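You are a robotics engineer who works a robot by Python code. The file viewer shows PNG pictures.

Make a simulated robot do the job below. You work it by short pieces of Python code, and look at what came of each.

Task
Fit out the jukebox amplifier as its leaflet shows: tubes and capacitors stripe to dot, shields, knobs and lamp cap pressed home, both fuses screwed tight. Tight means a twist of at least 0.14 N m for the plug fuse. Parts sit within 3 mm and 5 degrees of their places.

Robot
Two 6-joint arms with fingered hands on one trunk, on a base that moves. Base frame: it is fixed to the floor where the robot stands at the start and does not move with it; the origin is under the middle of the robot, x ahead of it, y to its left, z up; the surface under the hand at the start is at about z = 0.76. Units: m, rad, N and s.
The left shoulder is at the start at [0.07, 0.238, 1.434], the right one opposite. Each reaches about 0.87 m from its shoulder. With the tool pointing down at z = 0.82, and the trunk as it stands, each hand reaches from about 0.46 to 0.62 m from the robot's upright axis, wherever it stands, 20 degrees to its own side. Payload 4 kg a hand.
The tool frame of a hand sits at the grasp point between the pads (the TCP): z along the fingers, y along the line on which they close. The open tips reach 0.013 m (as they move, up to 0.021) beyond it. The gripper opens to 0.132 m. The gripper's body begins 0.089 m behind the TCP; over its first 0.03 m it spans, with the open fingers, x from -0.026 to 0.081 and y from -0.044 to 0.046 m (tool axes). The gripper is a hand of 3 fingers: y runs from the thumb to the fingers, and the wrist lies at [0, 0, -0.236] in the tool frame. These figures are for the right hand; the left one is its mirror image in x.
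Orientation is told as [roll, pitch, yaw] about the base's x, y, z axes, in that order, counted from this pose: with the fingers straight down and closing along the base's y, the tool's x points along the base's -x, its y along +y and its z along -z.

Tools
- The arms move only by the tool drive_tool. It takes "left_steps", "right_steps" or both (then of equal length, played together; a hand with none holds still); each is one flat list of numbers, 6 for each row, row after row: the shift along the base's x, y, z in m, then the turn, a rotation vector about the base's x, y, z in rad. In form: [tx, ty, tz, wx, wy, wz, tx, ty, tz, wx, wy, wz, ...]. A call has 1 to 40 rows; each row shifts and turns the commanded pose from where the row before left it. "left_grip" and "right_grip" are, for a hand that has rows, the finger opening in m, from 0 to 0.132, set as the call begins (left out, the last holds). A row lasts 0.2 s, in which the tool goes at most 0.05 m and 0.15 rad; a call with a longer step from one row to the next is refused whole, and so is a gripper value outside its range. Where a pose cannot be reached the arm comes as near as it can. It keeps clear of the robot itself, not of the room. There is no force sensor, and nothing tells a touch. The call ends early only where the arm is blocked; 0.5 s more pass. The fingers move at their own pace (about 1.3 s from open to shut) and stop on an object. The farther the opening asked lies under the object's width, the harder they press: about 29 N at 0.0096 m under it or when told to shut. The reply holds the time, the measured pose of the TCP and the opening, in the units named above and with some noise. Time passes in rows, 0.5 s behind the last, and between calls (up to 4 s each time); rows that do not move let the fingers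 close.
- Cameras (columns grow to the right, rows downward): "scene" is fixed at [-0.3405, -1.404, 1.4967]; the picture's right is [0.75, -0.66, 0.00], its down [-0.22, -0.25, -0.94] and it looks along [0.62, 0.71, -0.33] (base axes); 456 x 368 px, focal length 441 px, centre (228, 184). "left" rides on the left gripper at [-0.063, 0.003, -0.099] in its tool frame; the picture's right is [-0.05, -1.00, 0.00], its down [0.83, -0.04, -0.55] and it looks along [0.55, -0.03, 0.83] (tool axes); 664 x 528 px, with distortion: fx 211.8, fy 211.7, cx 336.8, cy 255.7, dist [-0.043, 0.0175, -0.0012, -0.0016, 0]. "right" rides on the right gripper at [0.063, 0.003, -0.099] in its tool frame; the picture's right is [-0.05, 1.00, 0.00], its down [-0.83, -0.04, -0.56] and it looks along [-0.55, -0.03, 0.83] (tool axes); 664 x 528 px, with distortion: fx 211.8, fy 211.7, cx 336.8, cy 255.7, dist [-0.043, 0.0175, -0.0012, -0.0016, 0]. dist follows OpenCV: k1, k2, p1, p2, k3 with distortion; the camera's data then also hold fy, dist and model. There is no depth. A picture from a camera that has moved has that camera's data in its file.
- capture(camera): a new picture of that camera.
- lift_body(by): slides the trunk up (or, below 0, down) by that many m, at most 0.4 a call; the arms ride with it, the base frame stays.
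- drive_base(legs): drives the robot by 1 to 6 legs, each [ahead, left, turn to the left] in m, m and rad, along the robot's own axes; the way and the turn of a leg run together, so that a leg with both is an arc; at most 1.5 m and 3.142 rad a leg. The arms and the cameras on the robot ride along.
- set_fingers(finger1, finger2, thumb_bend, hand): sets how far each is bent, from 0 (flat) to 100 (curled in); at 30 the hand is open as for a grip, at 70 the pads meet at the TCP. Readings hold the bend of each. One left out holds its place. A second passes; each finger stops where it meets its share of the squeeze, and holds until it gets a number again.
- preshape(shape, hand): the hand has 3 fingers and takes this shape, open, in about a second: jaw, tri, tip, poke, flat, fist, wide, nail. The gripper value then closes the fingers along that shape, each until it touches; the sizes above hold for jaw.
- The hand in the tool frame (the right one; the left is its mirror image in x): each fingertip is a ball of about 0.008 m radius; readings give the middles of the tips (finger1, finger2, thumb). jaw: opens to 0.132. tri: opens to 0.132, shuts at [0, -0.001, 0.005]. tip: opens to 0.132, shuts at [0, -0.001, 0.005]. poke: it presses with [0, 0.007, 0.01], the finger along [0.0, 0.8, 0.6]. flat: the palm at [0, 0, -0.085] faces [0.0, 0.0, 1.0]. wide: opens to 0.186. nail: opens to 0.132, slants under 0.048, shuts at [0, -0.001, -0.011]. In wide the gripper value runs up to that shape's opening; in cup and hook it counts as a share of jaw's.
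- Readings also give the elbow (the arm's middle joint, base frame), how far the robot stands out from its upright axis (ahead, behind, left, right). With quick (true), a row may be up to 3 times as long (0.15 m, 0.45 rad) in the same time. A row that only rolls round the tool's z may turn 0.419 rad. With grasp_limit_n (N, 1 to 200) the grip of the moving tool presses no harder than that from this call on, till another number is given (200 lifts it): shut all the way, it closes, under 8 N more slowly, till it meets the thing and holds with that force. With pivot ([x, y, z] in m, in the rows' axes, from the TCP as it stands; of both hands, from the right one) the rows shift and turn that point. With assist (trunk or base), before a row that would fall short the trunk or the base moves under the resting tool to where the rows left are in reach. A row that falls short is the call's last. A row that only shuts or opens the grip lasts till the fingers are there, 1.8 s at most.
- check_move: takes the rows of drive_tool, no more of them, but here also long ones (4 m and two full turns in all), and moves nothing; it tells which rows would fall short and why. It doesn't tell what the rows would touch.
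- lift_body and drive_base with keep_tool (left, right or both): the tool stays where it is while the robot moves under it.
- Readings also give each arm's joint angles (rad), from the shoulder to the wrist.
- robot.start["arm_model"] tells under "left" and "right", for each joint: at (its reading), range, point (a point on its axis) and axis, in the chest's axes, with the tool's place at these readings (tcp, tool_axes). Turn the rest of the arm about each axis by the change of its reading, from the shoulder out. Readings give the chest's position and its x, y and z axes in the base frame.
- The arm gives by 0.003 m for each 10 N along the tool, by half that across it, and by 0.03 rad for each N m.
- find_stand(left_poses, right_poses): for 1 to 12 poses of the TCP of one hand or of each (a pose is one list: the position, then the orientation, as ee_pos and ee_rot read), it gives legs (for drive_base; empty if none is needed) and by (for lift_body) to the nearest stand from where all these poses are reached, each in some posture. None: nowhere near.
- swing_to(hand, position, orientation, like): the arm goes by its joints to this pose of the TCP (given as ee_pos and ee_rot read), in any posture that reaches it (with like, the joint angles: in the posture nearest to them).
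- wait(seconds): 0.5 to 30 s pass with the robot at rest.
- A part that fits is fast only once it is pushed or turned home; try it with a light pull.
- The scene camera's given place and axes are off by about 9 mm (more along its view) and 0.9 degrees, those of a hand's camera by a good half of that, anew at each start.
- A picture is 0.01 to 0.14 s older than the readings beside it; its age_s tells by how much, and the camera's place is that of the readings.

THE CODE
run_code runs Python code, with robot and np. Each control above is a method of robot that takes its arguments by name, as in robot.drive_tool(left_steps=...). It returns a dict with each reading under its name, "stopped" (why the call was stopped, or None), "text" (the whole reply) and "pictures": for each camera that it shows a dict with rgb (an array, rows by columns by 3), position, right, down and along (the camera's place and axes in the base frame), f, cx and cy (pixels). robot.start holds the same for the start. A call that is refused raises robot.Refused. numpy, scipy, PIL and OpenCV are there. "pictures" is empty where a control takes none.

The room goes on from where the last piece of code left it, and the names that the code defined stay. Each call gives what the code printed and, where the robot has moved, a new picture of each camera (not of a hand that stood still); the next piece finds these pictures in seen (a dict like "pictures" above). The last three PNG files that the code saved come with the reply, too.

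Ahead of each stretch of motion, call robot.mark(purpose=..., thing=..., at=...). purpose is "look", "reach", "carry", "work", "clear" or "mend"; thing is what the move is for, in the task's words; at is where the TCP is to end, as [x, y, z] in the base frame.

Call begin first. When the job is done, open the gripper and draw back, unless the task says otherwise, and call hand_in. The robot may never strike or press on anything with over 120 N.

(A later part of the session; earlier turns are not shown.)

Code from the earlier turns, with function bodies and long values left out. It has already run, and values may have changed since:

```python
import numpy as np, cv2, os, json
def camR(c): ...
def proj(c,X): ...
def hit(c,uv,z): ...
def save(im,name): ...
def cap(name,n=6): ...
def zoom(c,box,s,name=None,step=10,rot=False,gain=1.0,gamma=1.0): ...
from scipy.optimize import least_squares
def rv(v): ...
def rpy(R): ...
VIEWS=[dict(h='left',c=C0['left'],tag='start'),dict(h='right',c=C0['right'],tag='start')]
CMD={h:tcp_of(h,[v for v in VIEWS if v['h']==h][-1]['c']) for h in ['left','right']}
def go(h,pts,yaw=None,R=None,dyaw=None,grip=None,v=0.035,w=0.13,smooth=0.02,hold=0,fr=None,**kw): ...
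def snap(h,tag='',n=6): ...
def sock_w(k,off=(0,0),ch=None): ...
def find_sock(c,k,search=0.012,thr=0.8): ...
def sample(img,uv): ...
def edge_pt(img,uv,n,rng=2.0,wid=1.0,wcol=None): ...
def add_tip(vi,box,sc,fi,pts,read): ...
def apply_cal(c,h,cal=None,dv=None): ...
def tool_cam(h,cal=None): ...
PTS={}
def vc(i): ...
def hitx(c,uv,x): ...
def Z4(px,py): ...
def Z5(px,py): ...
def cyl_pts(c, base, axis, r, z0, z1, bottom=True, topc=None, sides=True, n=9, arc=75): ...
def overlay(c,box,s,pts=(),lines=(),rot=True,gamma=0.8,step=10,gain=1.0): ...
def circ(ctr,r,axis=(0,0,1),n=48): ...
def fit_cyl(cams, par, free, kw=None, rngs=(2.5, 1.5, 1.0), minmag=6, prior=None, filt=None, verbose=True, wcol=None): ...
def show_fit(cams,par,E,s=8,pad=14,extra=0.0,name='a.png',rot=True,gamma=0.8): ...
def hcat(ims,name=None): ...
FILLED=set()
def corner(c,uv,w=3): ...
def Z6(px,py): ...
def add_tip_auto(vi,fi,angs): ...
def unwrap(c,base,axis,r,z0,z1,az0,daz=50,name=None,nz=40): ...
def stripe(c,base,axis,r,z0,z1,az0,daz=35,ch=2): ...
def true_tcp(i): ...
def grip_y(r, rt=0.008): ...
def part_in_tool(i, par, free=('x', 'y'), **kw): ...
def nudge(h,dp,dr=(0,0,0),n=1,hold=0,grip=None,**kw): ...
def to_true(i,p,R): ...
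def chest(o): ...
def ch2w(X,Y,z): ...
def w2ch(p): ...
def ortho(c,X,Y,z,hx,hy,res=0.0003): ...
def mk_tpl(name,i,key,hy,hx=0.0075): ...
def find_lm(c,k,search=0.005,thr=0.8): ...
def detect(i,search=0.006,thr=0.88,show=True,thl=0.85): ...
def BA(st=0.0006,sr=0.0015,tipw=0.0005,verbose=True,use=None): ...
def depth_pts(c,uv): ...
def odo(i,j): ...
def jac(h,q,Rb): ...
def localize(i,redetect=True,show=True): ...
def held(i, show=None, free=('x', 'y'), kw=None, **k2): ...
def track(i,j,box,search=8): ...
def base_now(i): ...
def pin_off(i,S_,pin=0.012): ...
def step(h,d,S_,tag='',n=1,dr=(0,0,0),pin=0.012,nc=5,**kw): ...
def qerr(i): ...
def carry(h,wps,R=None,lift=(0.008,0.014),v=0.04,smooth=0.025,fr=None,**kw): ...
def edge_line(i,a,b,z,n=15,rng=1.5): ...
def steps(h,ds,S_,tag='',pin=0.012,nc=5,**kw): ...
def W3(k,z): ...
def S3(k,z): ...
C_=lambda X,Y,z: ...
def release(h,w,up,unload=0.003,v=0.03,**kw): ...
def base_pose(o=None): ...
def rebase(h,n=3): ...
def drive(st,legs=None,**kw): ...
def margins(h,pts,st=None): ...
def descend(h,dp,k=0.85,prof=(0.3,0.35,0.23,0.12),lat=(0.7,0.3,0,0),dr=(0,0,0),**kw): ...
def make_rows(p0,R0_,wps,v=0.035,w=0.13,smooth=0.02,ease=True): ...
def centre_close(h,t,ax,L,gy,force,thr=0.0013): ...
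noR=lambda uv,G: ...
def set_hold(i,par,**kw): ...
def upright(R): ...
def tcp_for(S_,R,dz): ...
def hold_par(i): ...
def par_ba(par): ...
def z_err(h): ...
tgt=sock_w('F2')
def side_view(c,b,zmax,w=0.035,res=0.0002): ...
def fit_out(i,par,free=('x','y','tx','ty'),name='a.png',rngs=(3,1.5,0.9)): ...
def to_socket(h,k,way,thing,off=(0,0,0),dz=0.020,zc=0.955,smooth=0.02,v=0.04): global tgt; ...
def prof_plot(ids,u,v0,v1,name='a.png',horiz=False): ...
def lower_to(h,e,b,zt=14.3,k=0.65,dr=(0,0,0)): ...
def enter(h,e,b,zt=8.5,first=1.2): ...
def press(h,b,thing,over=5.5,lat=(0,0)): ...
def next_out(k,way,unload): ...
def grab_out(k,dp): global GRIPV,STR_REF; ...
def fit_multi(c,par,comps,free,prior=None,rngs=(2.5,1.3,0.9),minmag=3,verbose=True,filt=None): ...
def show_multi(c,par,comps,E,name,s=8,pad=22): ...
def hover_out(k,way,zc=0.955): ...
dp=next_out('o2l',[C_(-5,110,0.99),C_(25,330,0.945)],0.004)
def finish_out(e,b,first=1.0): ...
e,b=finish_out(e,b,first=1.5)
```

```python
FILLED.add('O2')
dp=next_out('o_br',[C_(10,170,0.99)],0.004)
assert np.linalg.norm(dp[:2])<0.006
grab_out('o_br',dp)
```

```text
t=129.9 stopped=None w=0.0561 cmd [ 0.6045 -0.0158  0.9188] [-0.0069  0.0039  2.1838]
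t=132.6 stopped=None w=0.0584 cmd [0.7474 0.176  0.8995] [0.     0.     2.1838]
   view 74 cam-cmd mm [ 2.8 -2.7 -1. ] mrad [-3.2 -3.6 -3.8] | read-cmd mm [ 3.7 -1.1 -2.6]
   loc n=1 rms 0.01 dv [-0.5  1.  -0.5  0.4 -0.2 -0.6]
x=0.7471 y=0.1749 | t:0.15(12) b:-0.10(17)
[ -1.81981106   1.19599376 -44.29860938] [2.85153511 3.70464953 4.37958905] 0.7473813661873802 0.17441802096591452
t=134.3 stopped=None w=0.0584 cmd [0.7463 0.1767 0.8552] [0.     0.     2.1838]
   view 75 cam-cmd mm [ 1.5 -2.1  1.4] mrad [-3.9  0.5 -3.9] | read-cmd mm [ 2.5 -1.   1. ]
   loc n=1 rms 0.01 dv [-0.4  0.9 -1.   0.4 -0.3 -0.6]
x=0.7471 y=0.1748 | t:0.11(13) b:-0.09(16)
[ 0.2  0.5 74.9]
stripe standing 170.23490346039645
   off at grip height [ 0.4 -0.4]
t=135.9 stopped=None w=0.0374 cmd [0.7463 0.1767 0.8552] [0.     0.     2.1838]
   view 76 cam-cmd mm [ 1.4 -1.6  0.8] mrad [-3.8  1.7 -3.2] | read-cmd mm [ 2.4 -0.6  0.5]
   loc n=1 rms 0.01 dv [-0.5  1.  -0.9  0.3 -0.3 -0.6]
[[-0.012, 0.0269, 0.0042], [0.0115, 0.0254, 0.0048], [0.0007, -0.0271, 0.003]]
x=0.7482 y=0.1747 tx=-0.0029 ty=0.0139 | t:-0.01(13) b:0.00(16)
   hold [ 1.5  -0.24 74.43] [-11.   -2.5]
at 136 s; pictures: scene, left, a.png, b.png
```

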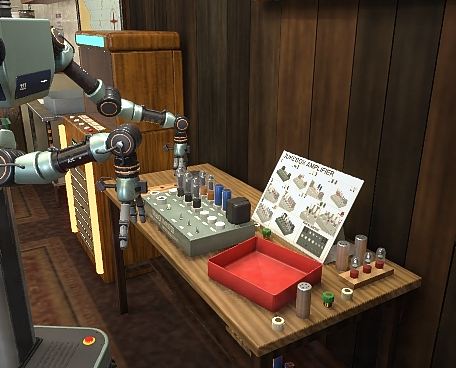

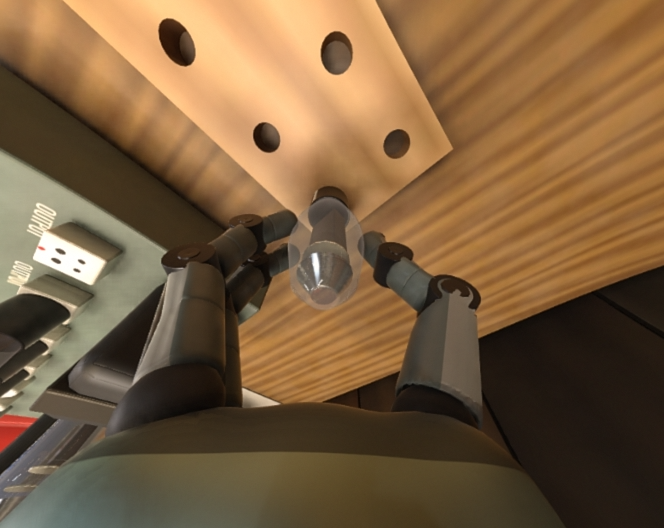

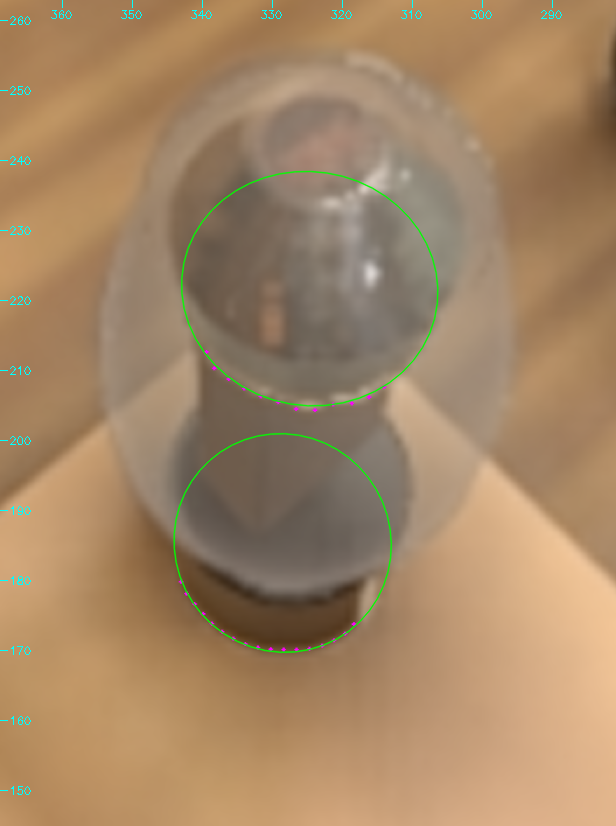

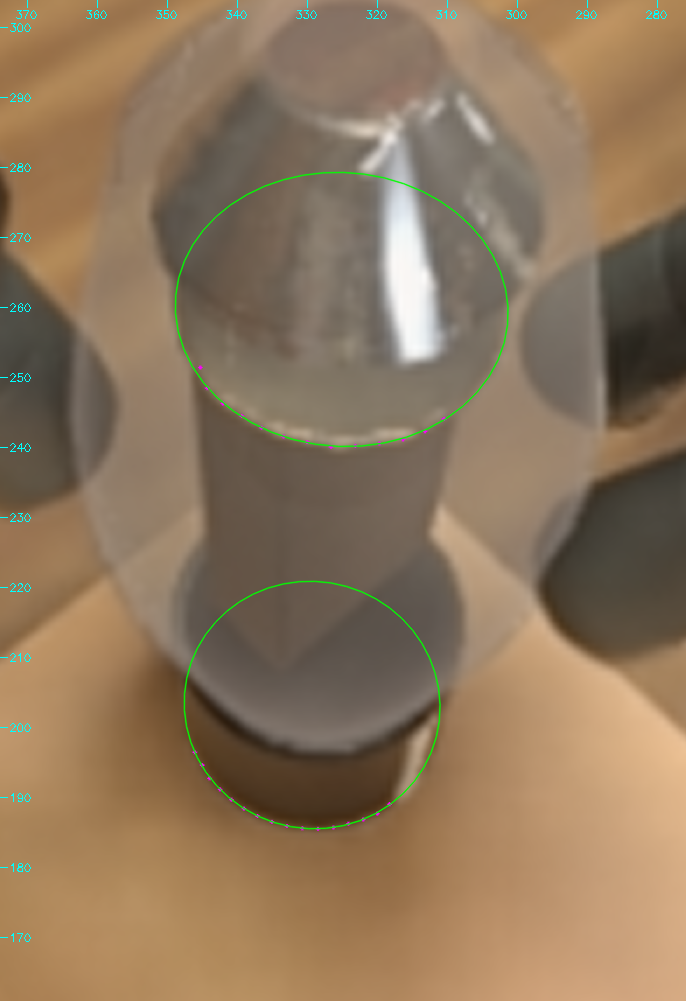

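```python
print(CMD['left'][0], w2ch(CMD['left'][0]), FILLED)
e,b=hover_out('O1',[C_(10,300,0.955),C_(-12,240,0.955)],zc=0.953)
```

```text
[0.74630742 0.17671092 0.85520139] [0.10136732 0.32898064 0.85520139] {'O3', 'F1', 'O4', 'R2', 'R1', 'O2', 'F2'}
t=139.4 stopped=None w=0.0369 cmd [0.6159 0.0519 0.9423] [-0.0057 -0.013   2.1838]
   view 77 cam-cmd mm [ 3.  -2.6  0.7] mrad [-3.5  5.4 -1.3] | read-cmd mm [ 3.1 -2.6  0.7]
   loc n=5 rms 0.04 dv [-0.6  1.2  0.   0.4  0.3 -0.6]
[[-0.012, 0.0269, 0.0042], [0.0115, 0.0254, 0.0048], [0.0001, -0.0269, 0.0039]]
x=0.6185 y=0.0500 tx=0.0055 ty=0.0047 | t:0.01(12) b:-0.01(18)
   hold [ 1.57 -0.03 74.43] [-14.5  -6.4]
   base over socket 21.6 mm, pins off [ 0.66 -0.84] mm, tilt [5.5 4.7] mrad
stripe 172.64105024655564 ref 170.23490346039645
t=140.2 stopped=None w=0.0369 cmd [0.6154 0.0524 0.935 ] [-0.0057 -0.013   2.1838]
   view 78 cam-cmd mm [ 2.8 -1.5  0.5] mrad [-2.5  5.1 -1.8] | read-cmd mm [ 2.9 -0.3  0.7]
   loc n=5 rms 0.05 dv [-1.3  0.7  0.8 -0.5  0.9 -0.4]
   moved [-1.25  1.24 -6.73] [ 0.   0.3 -0.2] true-cmd [ 1.55 -0.75  1.3 ] [-3.   6.  -2.2]
   base over socket 14.9 mm, pins off [-0.62  0.4 ] mm, tilt [5.7 4.7] mrad
at 140 s; pictures: scene, left, a.png
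```

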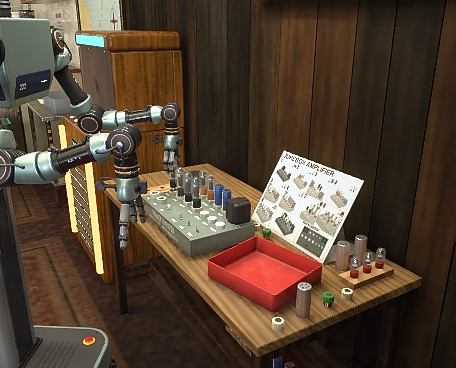

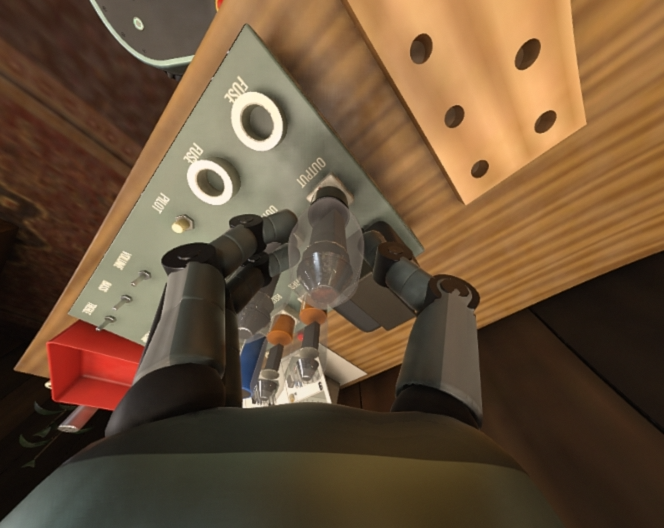

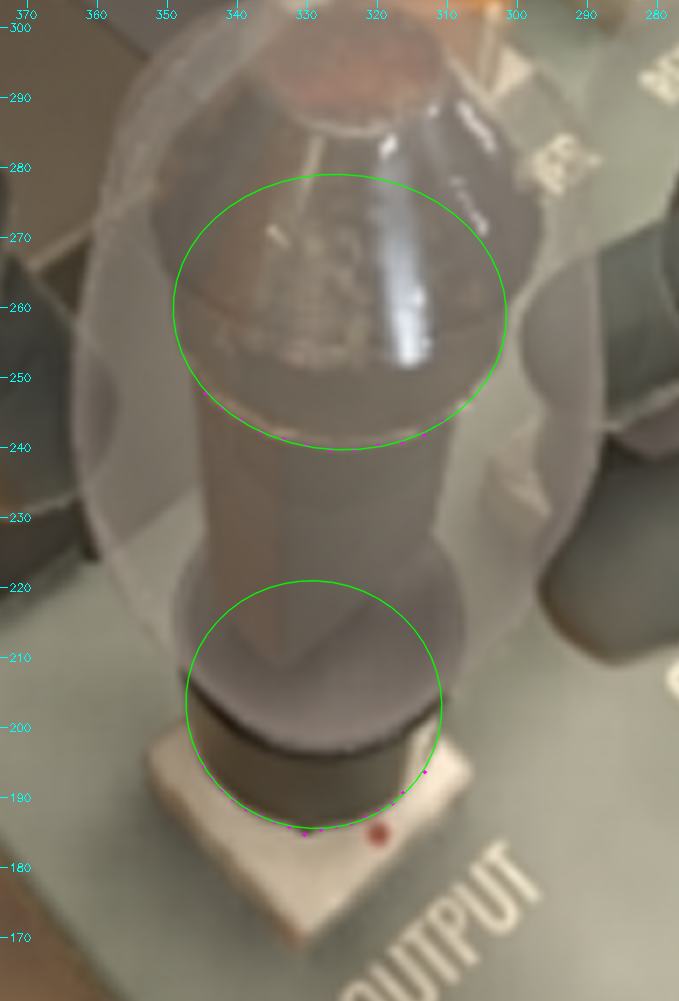

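```python
for i in (76,77,78,70,71,69):
    try:
        print(i,VIEWS[i]['tag'],np.degrees(rpy(true_tcp(i)[1])).round(2))
    except Exception as ex: print(ex)
print(track(76,78,(303,184,322,204)),track(76,77,(305,236,340,256)),track(76,78,(305,236,340,256)))
p4=fit_out(-1,hold_par(-1),rngs=(2.5,1.5,1.1),name=None)
print(stripe(vc(-1),*par_ba(p4),0.0168,0.003,0.02,170,daz=16), (par_ba(p4)[0]-tgt)*1e3)
ims=[cv2.resize(np.clip(VIEWS[i]['c']['rgb'][170:225,295:360],0,255).astype(np.uint8),None,fx=7,fy=7,interpolation=cv2.INTER_CUBIC) for i in (76,77,78)]
hcat(ims,'a.png')
```

```text
76 grip o_br [  0.18   0.12 124.9 ]
77 hover O1 [  0.04  -0.79 125.01]
78  [  0.06  -0.8  124.99]
70 hover O2 [ -0.52   0.15 124.88]
71  [ -0.49   0.15 124.88]
69 grip o2l [  0.12   0.   124.88]
[-0.17  0.    0.61] [ 0.5  -0.5   0.76] [ 0.5  -0.5   0.73]
x=0.6172 y=0.0512 tx=0.0055 ty=0.0053 | t:0.04(13) b:-0.01(18)
(171.20942390339707, 26.733009338378906) [-0.5808509   0.44101184 14.87960624]
at 140 s; pictures: a.png
```

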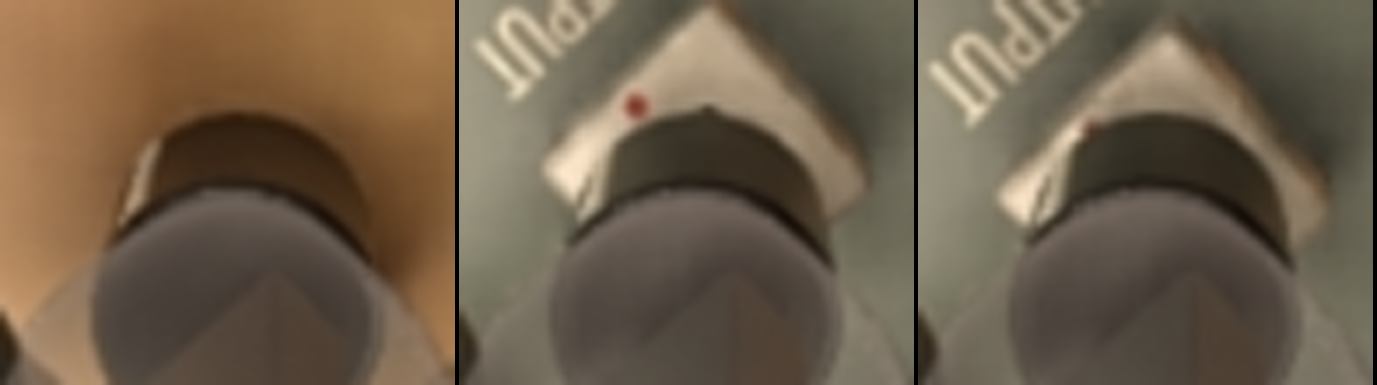

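```python
e,b=finish_out(e,b)
```

```text
t=141.2 stopped=None w=0.0369 cmd [0.616  0.0521 0.9286] [-0.0057 -0.013   2.1838]
   view 79 cam-cmd mm [ 1.7 -1.7 -0.7] mrad [-3.   4.3 -3.6] | read-cmd mm [ 1.7 -2.   1.6]
   loc n=5 rms 0.06 dv [-0.1  0.1  1.  -0.1  0.5  1. ]
   moved [ 0.66 -1.24 -7.31] [-0.2 -1.2 -0.4] true-cmd [ 1.62 -1.61  0.36] [-3.2  4.8 -2.6]
   base over socket 7.6 mm, pins off [ 0.14 -0.86] mm, tilt [4.5 4.9] mrad
x=0.6178 y=0.0505 tx=0.0058 ty=-0.0024 | t:0.06(15) b:-0.01(18)
[ 0.00417309 -0.31570068  7.5686114 ] load -0.931842599685706 [-0.17  0.33  0.9 ]
t=142.0 stopped=None w=0.0369 cmd [0.6157 0.0525 0.9155] [-0.0057 -0.013   2.1838]
   view 80 cam-cmd mm [ 2.8 -1.4  5.8] mrad [-3.6 -1.2 -2.5] | read-cmd mm [ 1.7 -0.5  4.9]
   loc n=5 rms 0.05 dv [-1.4 -0.1 -0.2  0.1  0.1 -0.3]
   moved [-0.54  0.58 -7.85] [-0.3 -5.9 -0.2] true-cmd [ 1.41 -1.42  5.58] [-3.5 -1.1 -2.9]
   base over socket -0.3 mm, pins off [ 0.11 -0.31] mm, tilt [-1.4  5.2] mrad
x=0.6180 y=0.0506 tx=0.0029 ty=0.0024 | t:0.02(12) b:0.01(18)
[ 0.16937932 -0.13561795 -0.2784032 ] [0.33 0.83 0.9 ]
at 142 s; pictures: scene, left, a.png
```

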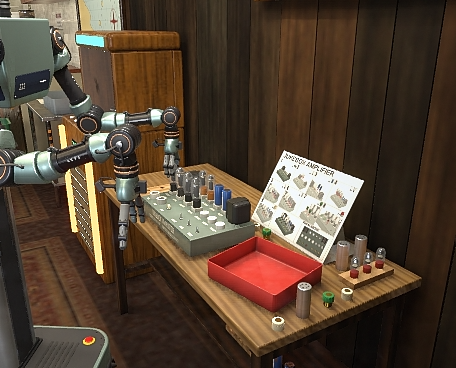

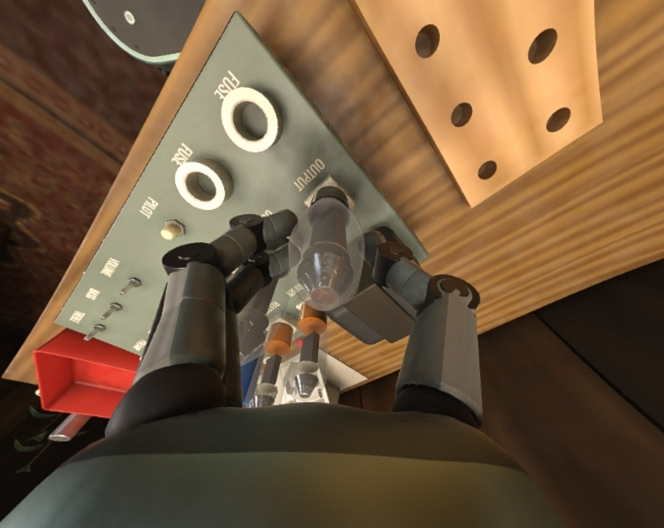

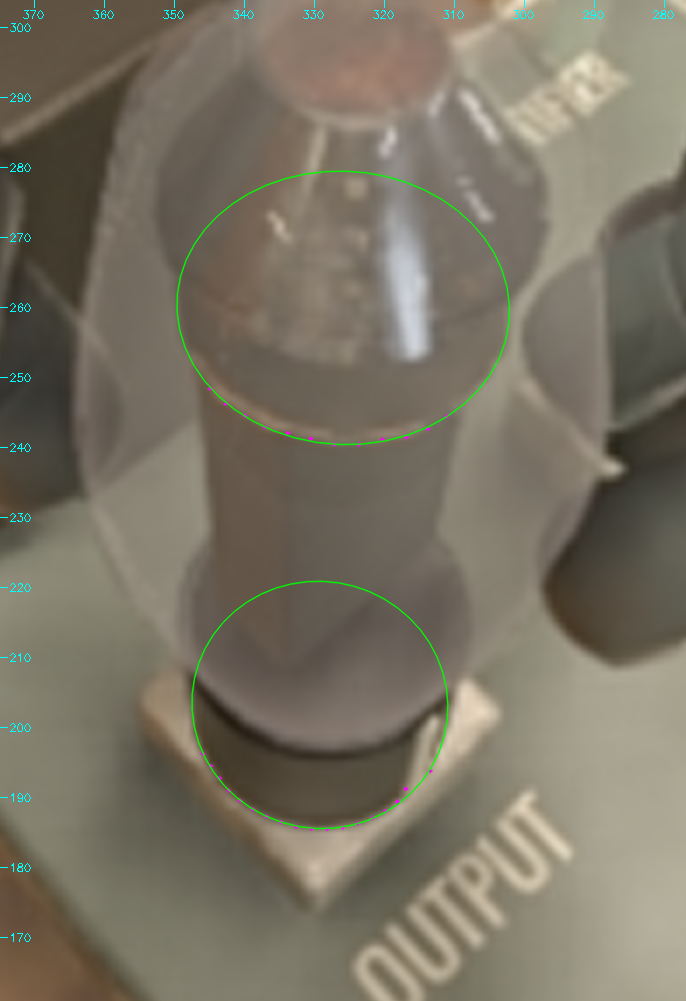

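```python
FILLED.add('O1')
p=CMD['left'][0]
robot.mark(purpose='clear',thing='output tube',at=[float(p[0]),float(p[1]),1.0])
nudge('left',[0,0,0.004],grip=0.058,hold=2)
go('left',[[p[0],p[1],1.005]],v=0.035)
c=snap('left','above O1');localize(-1)
cr=snap('right','stand O b')
save(c['rgb'],'a.png');save(cr['rgb'],'b.png')
```

```text
t=143.1 stopped=None w=0.0577 cmd [0.6157 0.0525 0.9195] [-0.0057 -0.013   2.1838]
t=144.6 stopped=None w=0.0577 cmd [0.6157 0.0525 1.005 ] [-0.0057 -0.013   2.1838]
   view 81 cam-cmd mm [ 0.3 -1.9  1.3] mrad [-3.9  4.7 -2.7] | read-cmd mm [ 0.7 -2.   1.2]
   loc n=6 rms 0.04 dv [-0.1  0.5 -0.1  0.1  0.3  0.9]
   view 82 cam-cmd mm [-1.6  3.6  0.5] mrad [ 0.2 -2.6  0.8] | read-cmd mm [-2.9  4.4  0.3]
at 145 s; pictures: scene, left, a.png, b.png
```

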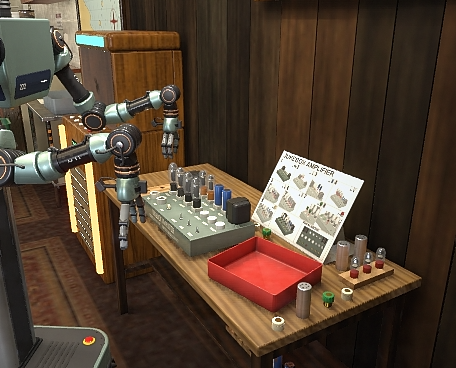

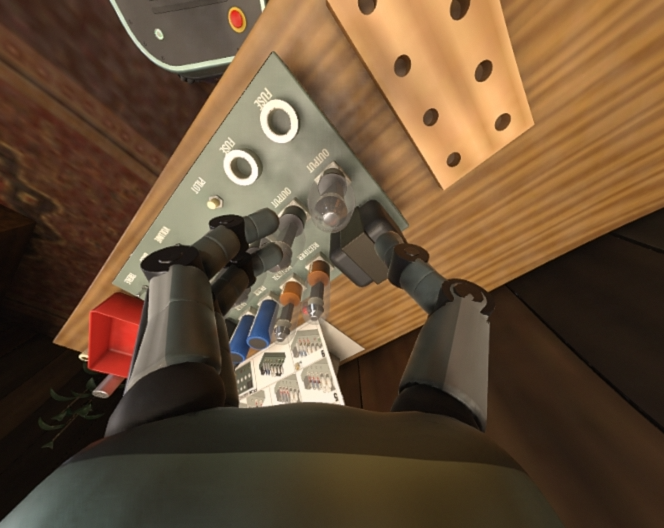

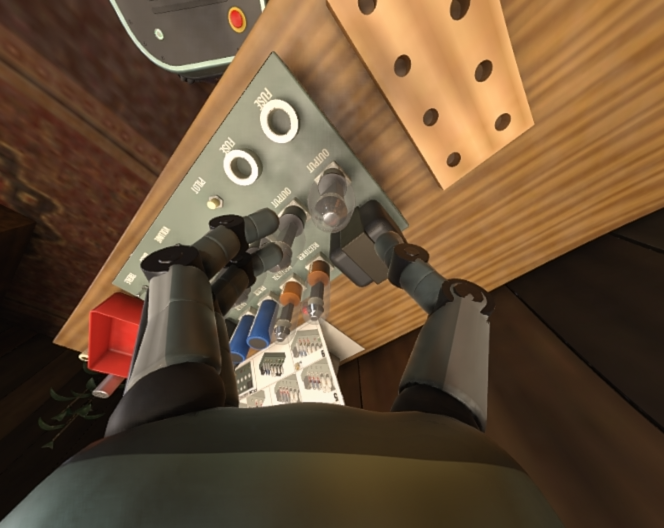

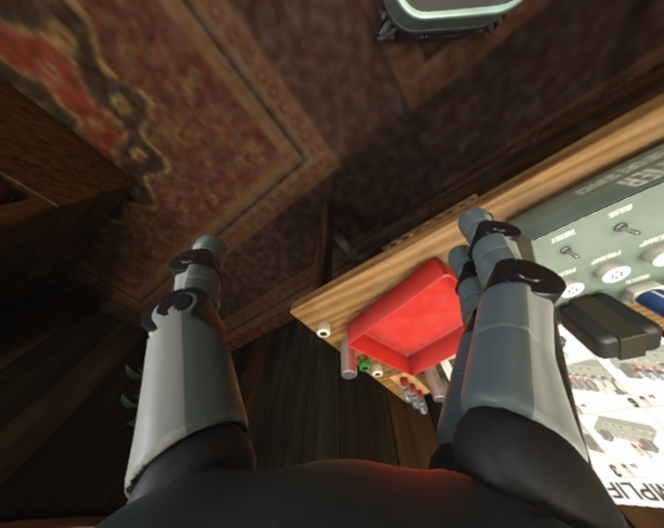

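```python
SC=cap('scene',16)
zoom(SC,(250,215,430,345),7,'a.png')
zoom(SC,(130,150,290,270),8,'b.png')
zoom(SC,(245,145,370,270),8,'c.png')
```

```text
at 145 s; pictures: a.png, b.png, c.png
```

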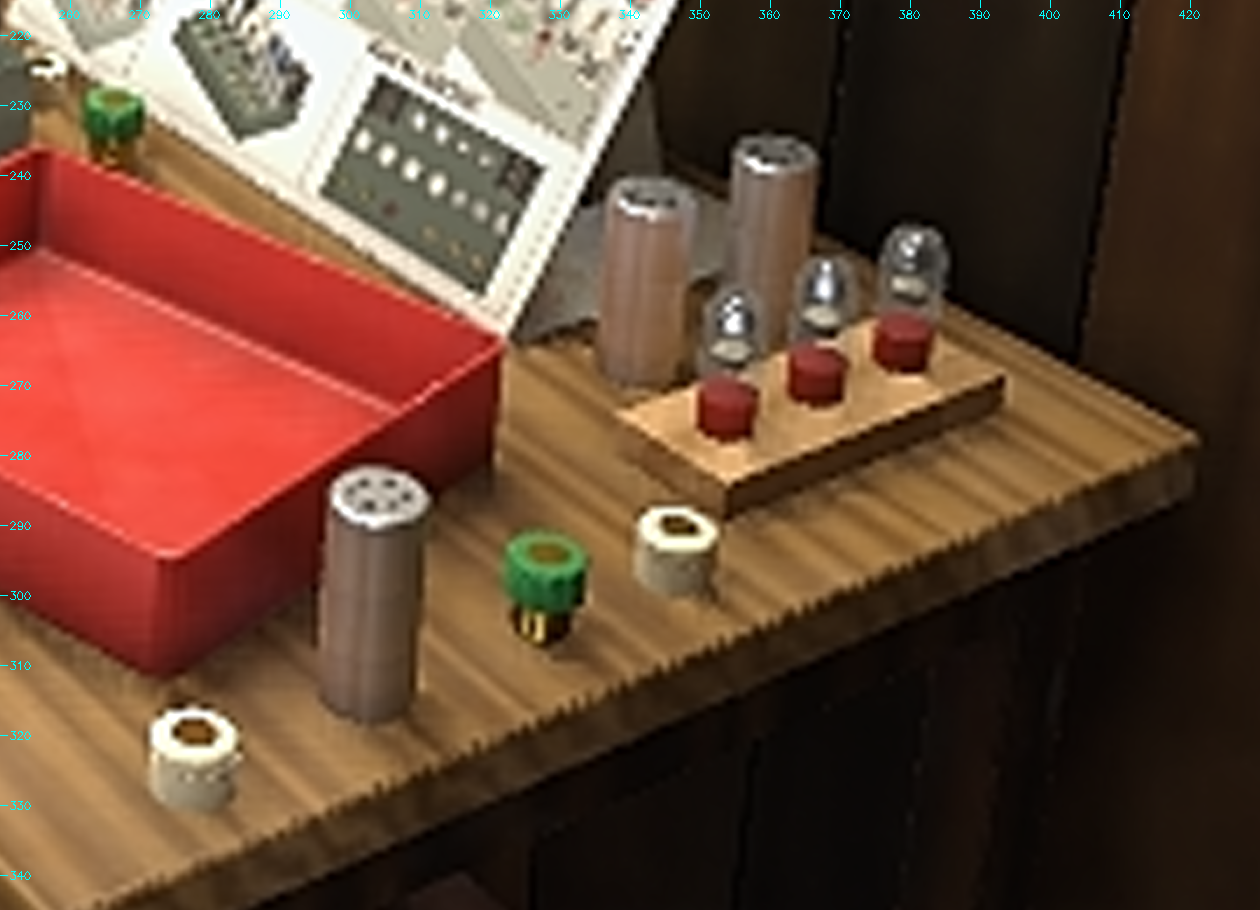

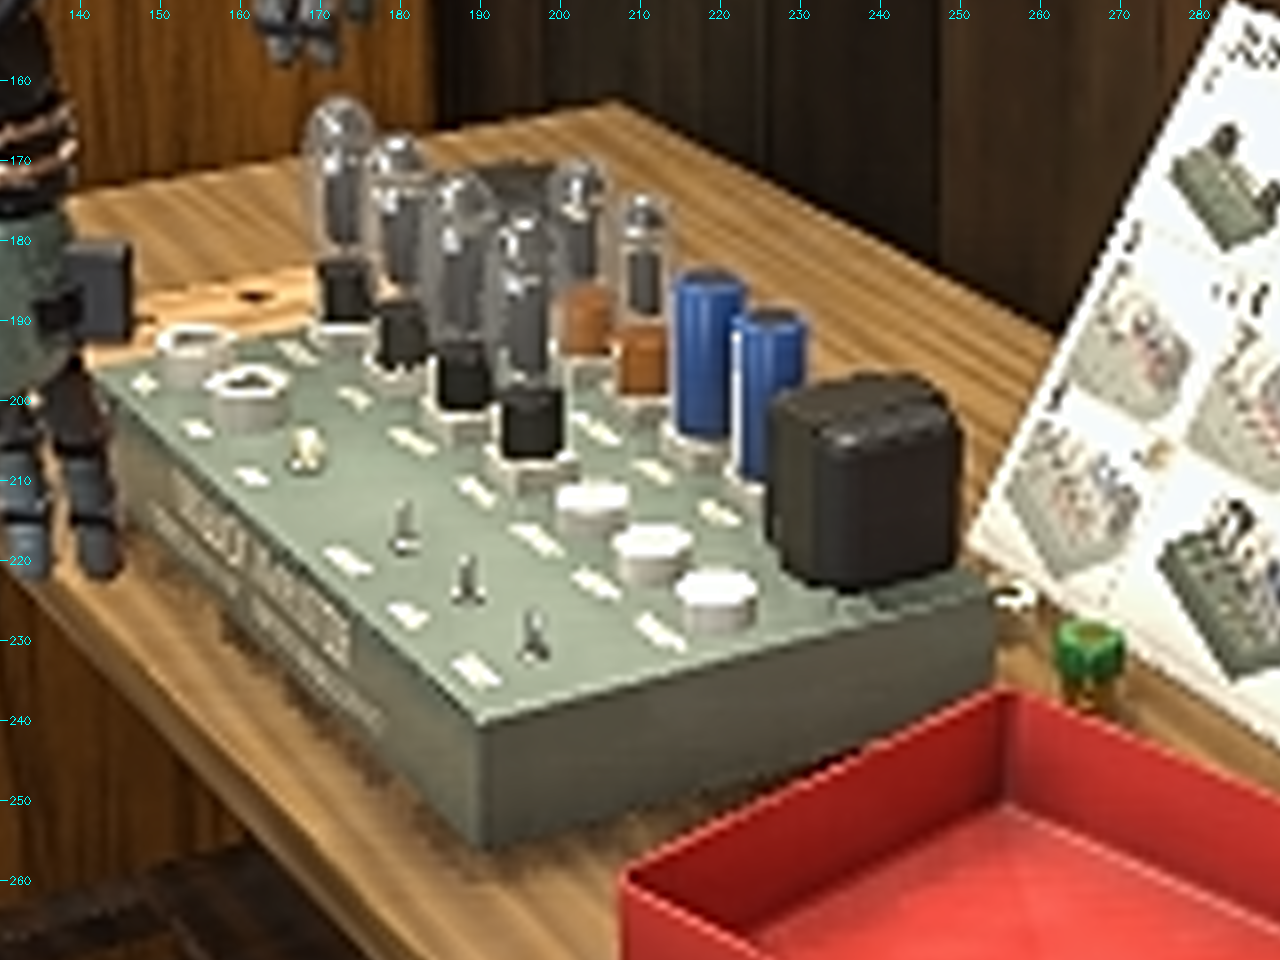

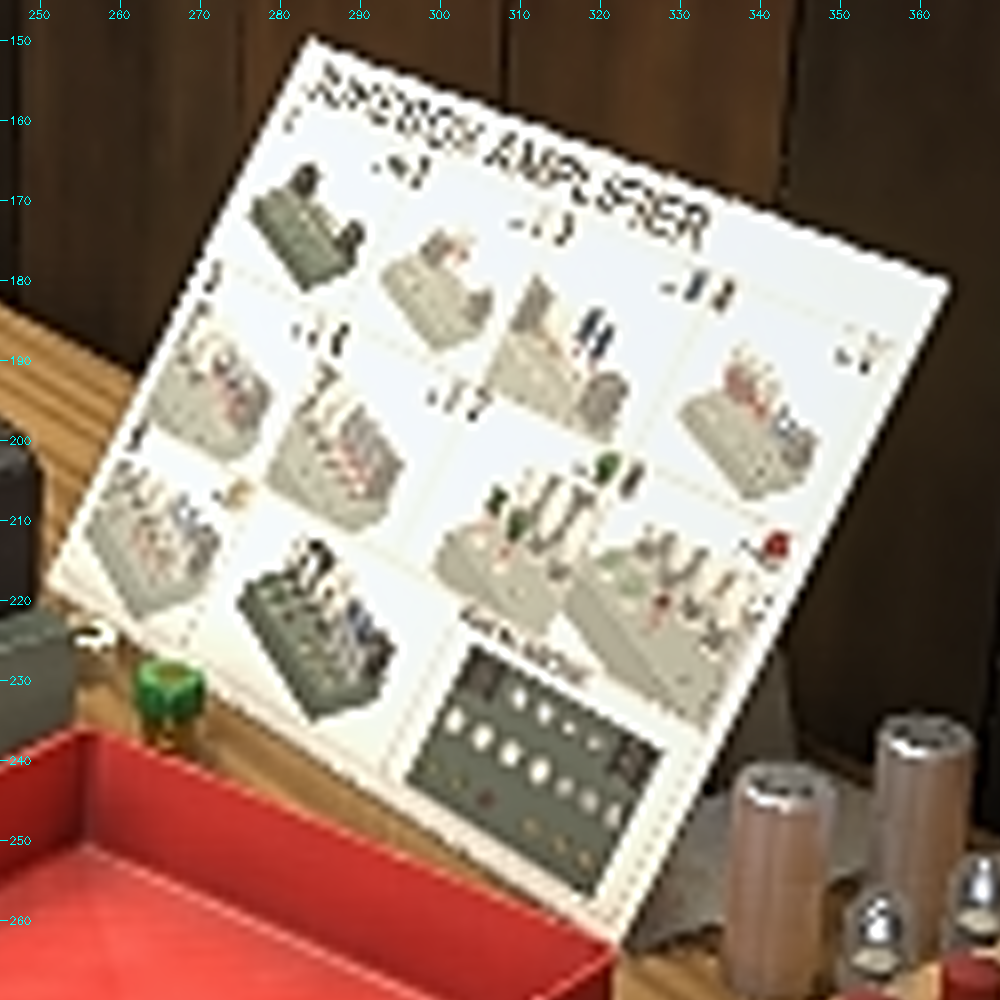

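```python
def px(x,y,x0,y0,s): return np.array([x0+x/s,y0+y/s])
B=lambda x,y:px(x,y,130,150,8)
obsS={'P1':(sock_w('P1'),B(592,497)),'P2':(sock_w('P2'),B(652,541)),'P3':(sock_w('P3'),B(717,586)),
'lT':(PTS['lT'],B(476,670)),'lB':(PTS['lB'],B(407,614)),'lV':(PTS['lV'],B(346,561)),'lPI':(PTS['lPI'],B(253,476)),'lU2':(PTS['lU2'],B(197,429)),'lU1':(PTS['lU1'],B(146,383)),
'lP3':(PTS['lP3'],B(660,631)),'lP2':(PTS['lP2'],B(596,584)),'lP1':(PTS['lP1'],B(538,540)),'lO4':(PTS['lO4'],B(476,491)),'lO3':(PTS['lO3'],B(411,440)),'lO2':(PTS['lO2'],B(355,398)),'lF2':(PTS['lF2'],B(718,513)),'lF1':(PTS['lF1'],B(654,470)),'lR2':(PTS['lR2'],B(598,430)),'U2':(PTS['U2'],B(249,382)),'U1':(PTS['U1'],B(197,340))}
def scal(d):
    o=dict(SC);o['position']=SC['position']+d[:3];R=rv(d[3:])@camR(SC);o['right'],o['down'],o['along']=R.T;return o
Wp=np.array([v[0] for v in obsS.values()]);UV=np.array([v[1] for v in obsS.values()])
o=least_squares(lambda d:np.r_[((proj(scal(d),Wp)-UV)/0.25).ravel(),d/np.r_[[0.008]*3,[0.012]*3]],np.zeros(6),loss='soft_l1',x_scale=0.001)
print(o.x,np.round(proj(scal(o.x),Wp)-UV,2).T);SCc=scal(o.x)
A=lambda x,y:px(x,y,250,215,7)
SP={'knob1':(A(194,731),0.787),'sh1':(A(380,495),0.85),'fuse1':(A(546,552),0.80),'knob2':(A(677,526),0.787),'p1':(A(738,288),0.855),'p2':(A(829,256),0.855),'p3':(A(917,225),0.855),'sh2':(A(652,199),0.85),'sh3':(A(775,154),0.85),'fuse2':(A(114,101),0.80),'knob3':(A(45,68),0.787)}
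for k,(uv,z) in SP.items(): print(k,hit(SCc,uv,z).round(4))
for k,uv in {'knob1b':A(191,790),'sh1b':A(367,695),'fuse1b':A(541,628),'knob2b':A(674,576),'sh2b':A(641,366),'trayFR':A(160,679),'rackFR':A(727,515),'rackBR':A(1003,408),'tableBR':A(1198,438)}.items(): print(k,hit(SCc,uv,0.761).round(4))
for i in (1,3,30,51): print(i,true_tcp(i)[0].round(3),np.degrees(rpy(true_tcp(i)[1])).round(1))
hcat([zoom(VIEWS[1]['c'],(60,160,600,500),2,rot=True,step=20)],'a.png')
hcat([zoom(VIEWS[3]['c'],(60,160,600,500),2,rot=True,step=20)],'b.png')
hcat([zoom(VIEWS[30]['c'],(60,160,600,500),2,rot=True,step=20)],'c.png')
```

```text
[ 0.00017627 -0.00453602 -0.00149247 -0.01138504  0.00338851  0.01001563] [[ 0.19  0.14 -0.08 -0.23  0.2   0.19 -0.09  0.01 -0.14 -0.21  0.05  0.    0.17  0.4  -0.02 -0.13  0.11 -0.44  0.01 -0.17]
 [-0.26 -0.28 -0.09  0.04 -0.1  -0.16  0.15  0.02  0.1   0.26  0.12 -0.06  0.14  0.35 -0.17  0.19  0.12 -0.19  0.03 -0.17]]
knob1 [ 0.375  -0.7772  0.787 ]
sh1 [ 0.4687 -0.781   0.85  ]
fuse1 [ 0.55   -0.8011  0.8   ]
knob2 [ 0.6224 -0.8128  0.787 ]
p1 [ 0.7001 -0.781   0.855 ]
p2 [ 0.7542 -0.7901  0.855 ]
p3 [ 0.8088 -0.7992  0.855 ]
sh2 [ 0.7485 -0.7037  0.85  ]
sh3 [ 0.83   -0.7137  0.85  ]
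fuse2 [ 0.711  -0.4037  0.8   ]
knob3 [ 0.7314 -0.332   0.787 ]
knob1b [ 0.375  -0.7772  0.761 ]
sh1b [ 0.4685 -0.782   0.761 ]
fuse1b [ 0.5552 -0.7986  0.761 ]
knob2b [ 0.6261 -0.8117  0.761 ]
sh2b [ 0.7556 -0.7025  0.761 ]
trayFR [ 0.4148 -0.7232  0.761 ]
rackFR [ 0.681  -0.7998  0.761 ]
rackBR [ 0.8499 -0.8302  0.761 ]
tableBR [ 0.893  -0.8996  0.761 ]
1 [ 0.507 -0.359  1.003] [ 0.  0. -0.]
3 [ 0.334 -0.546  1.003] [  0.    0.2 -28.2]
30 [ 0.396 -0.679  1.001] [  0.2   0.2 -19.9]
51 [ 0.138 -0.475  1.003] [  0.1   0.1 -44. ]
at 145 s; pictures: a.png, b.png, c.png
```

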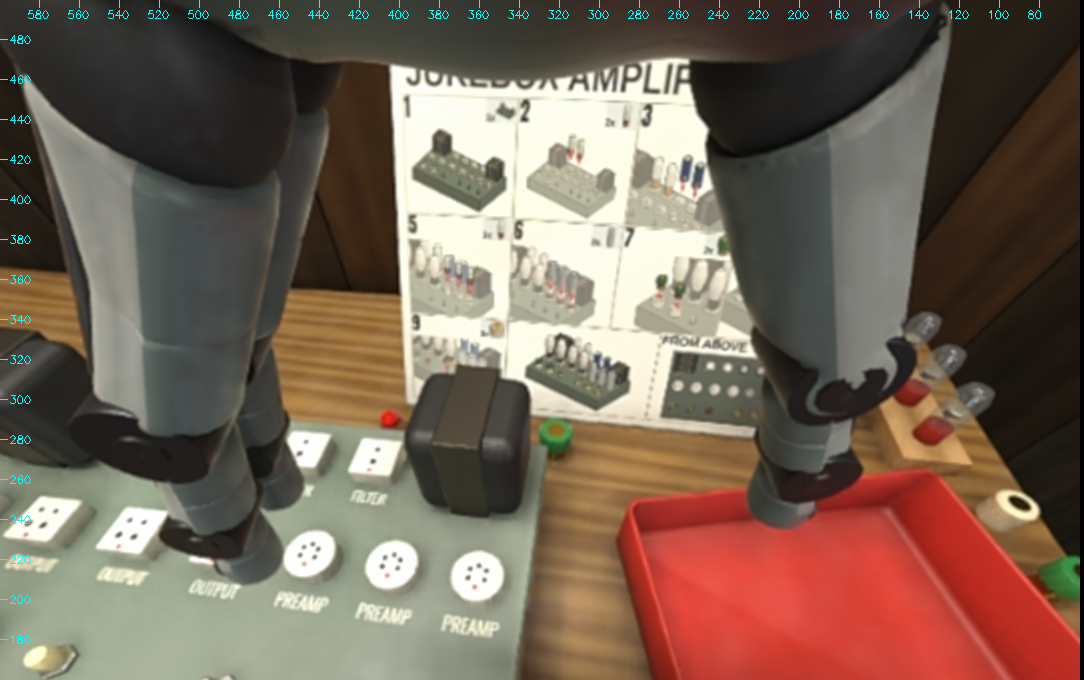

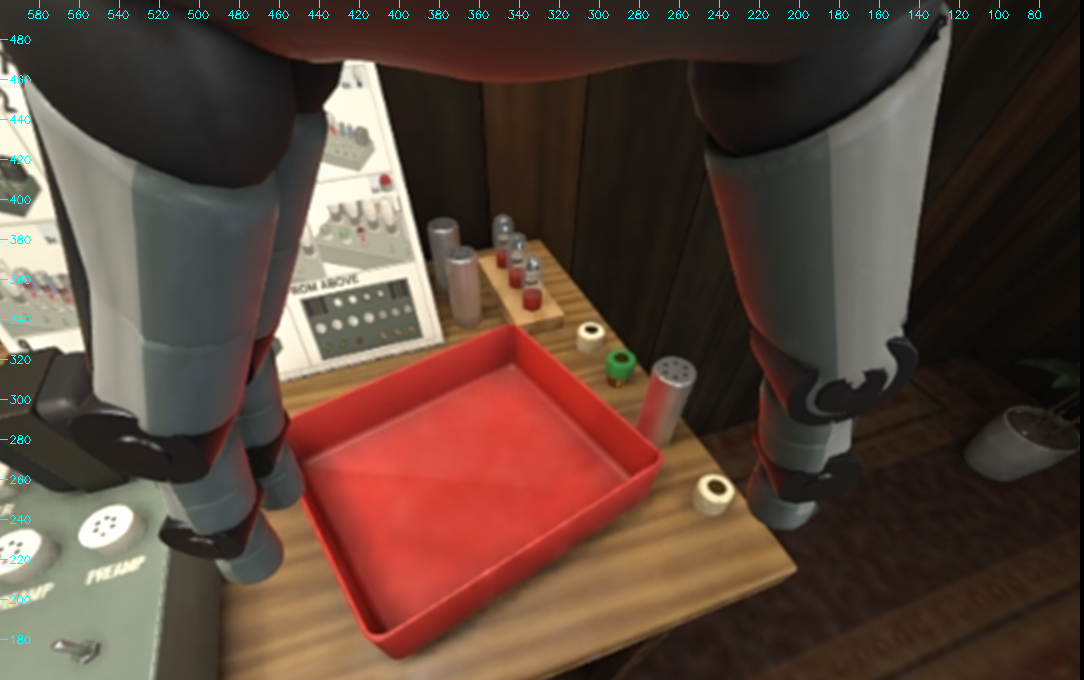

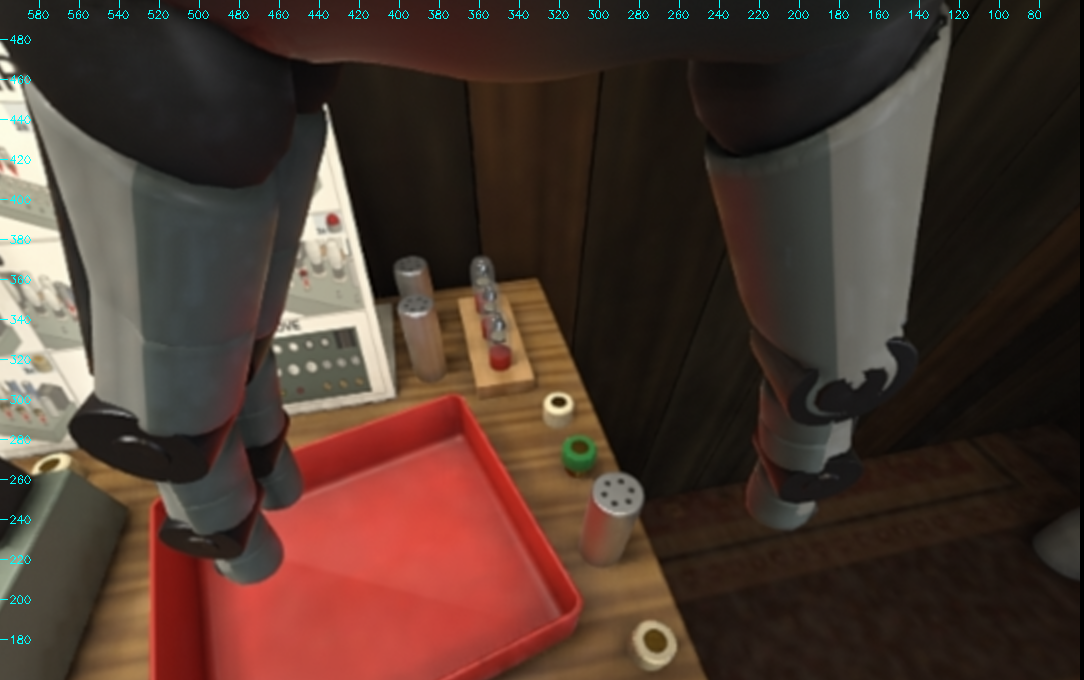

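```python
hcat([zoom(VIEWS[1]['c'],(95,265,165,350),9,rot=True),zoom(VIEWS[3]['c'],(315,330,365,400),10,rot=True),zoom(VIEWS[30]['c'],(330,300,375,378),10,rot=True)],'a.png')
zoom(VIEWS[1]['c'],(215,280,405,460),7,'b.png',rot=True)
hcat([zoom(VIEWS[3]['c'],(375,305,465,450),7,rot=True),zoom(VIEWS[30]['c'],(400,290,470,420),8,rot=True)],'c.png')
```

```text
at 145 s; pictures: a.png, b.png, c.png
```

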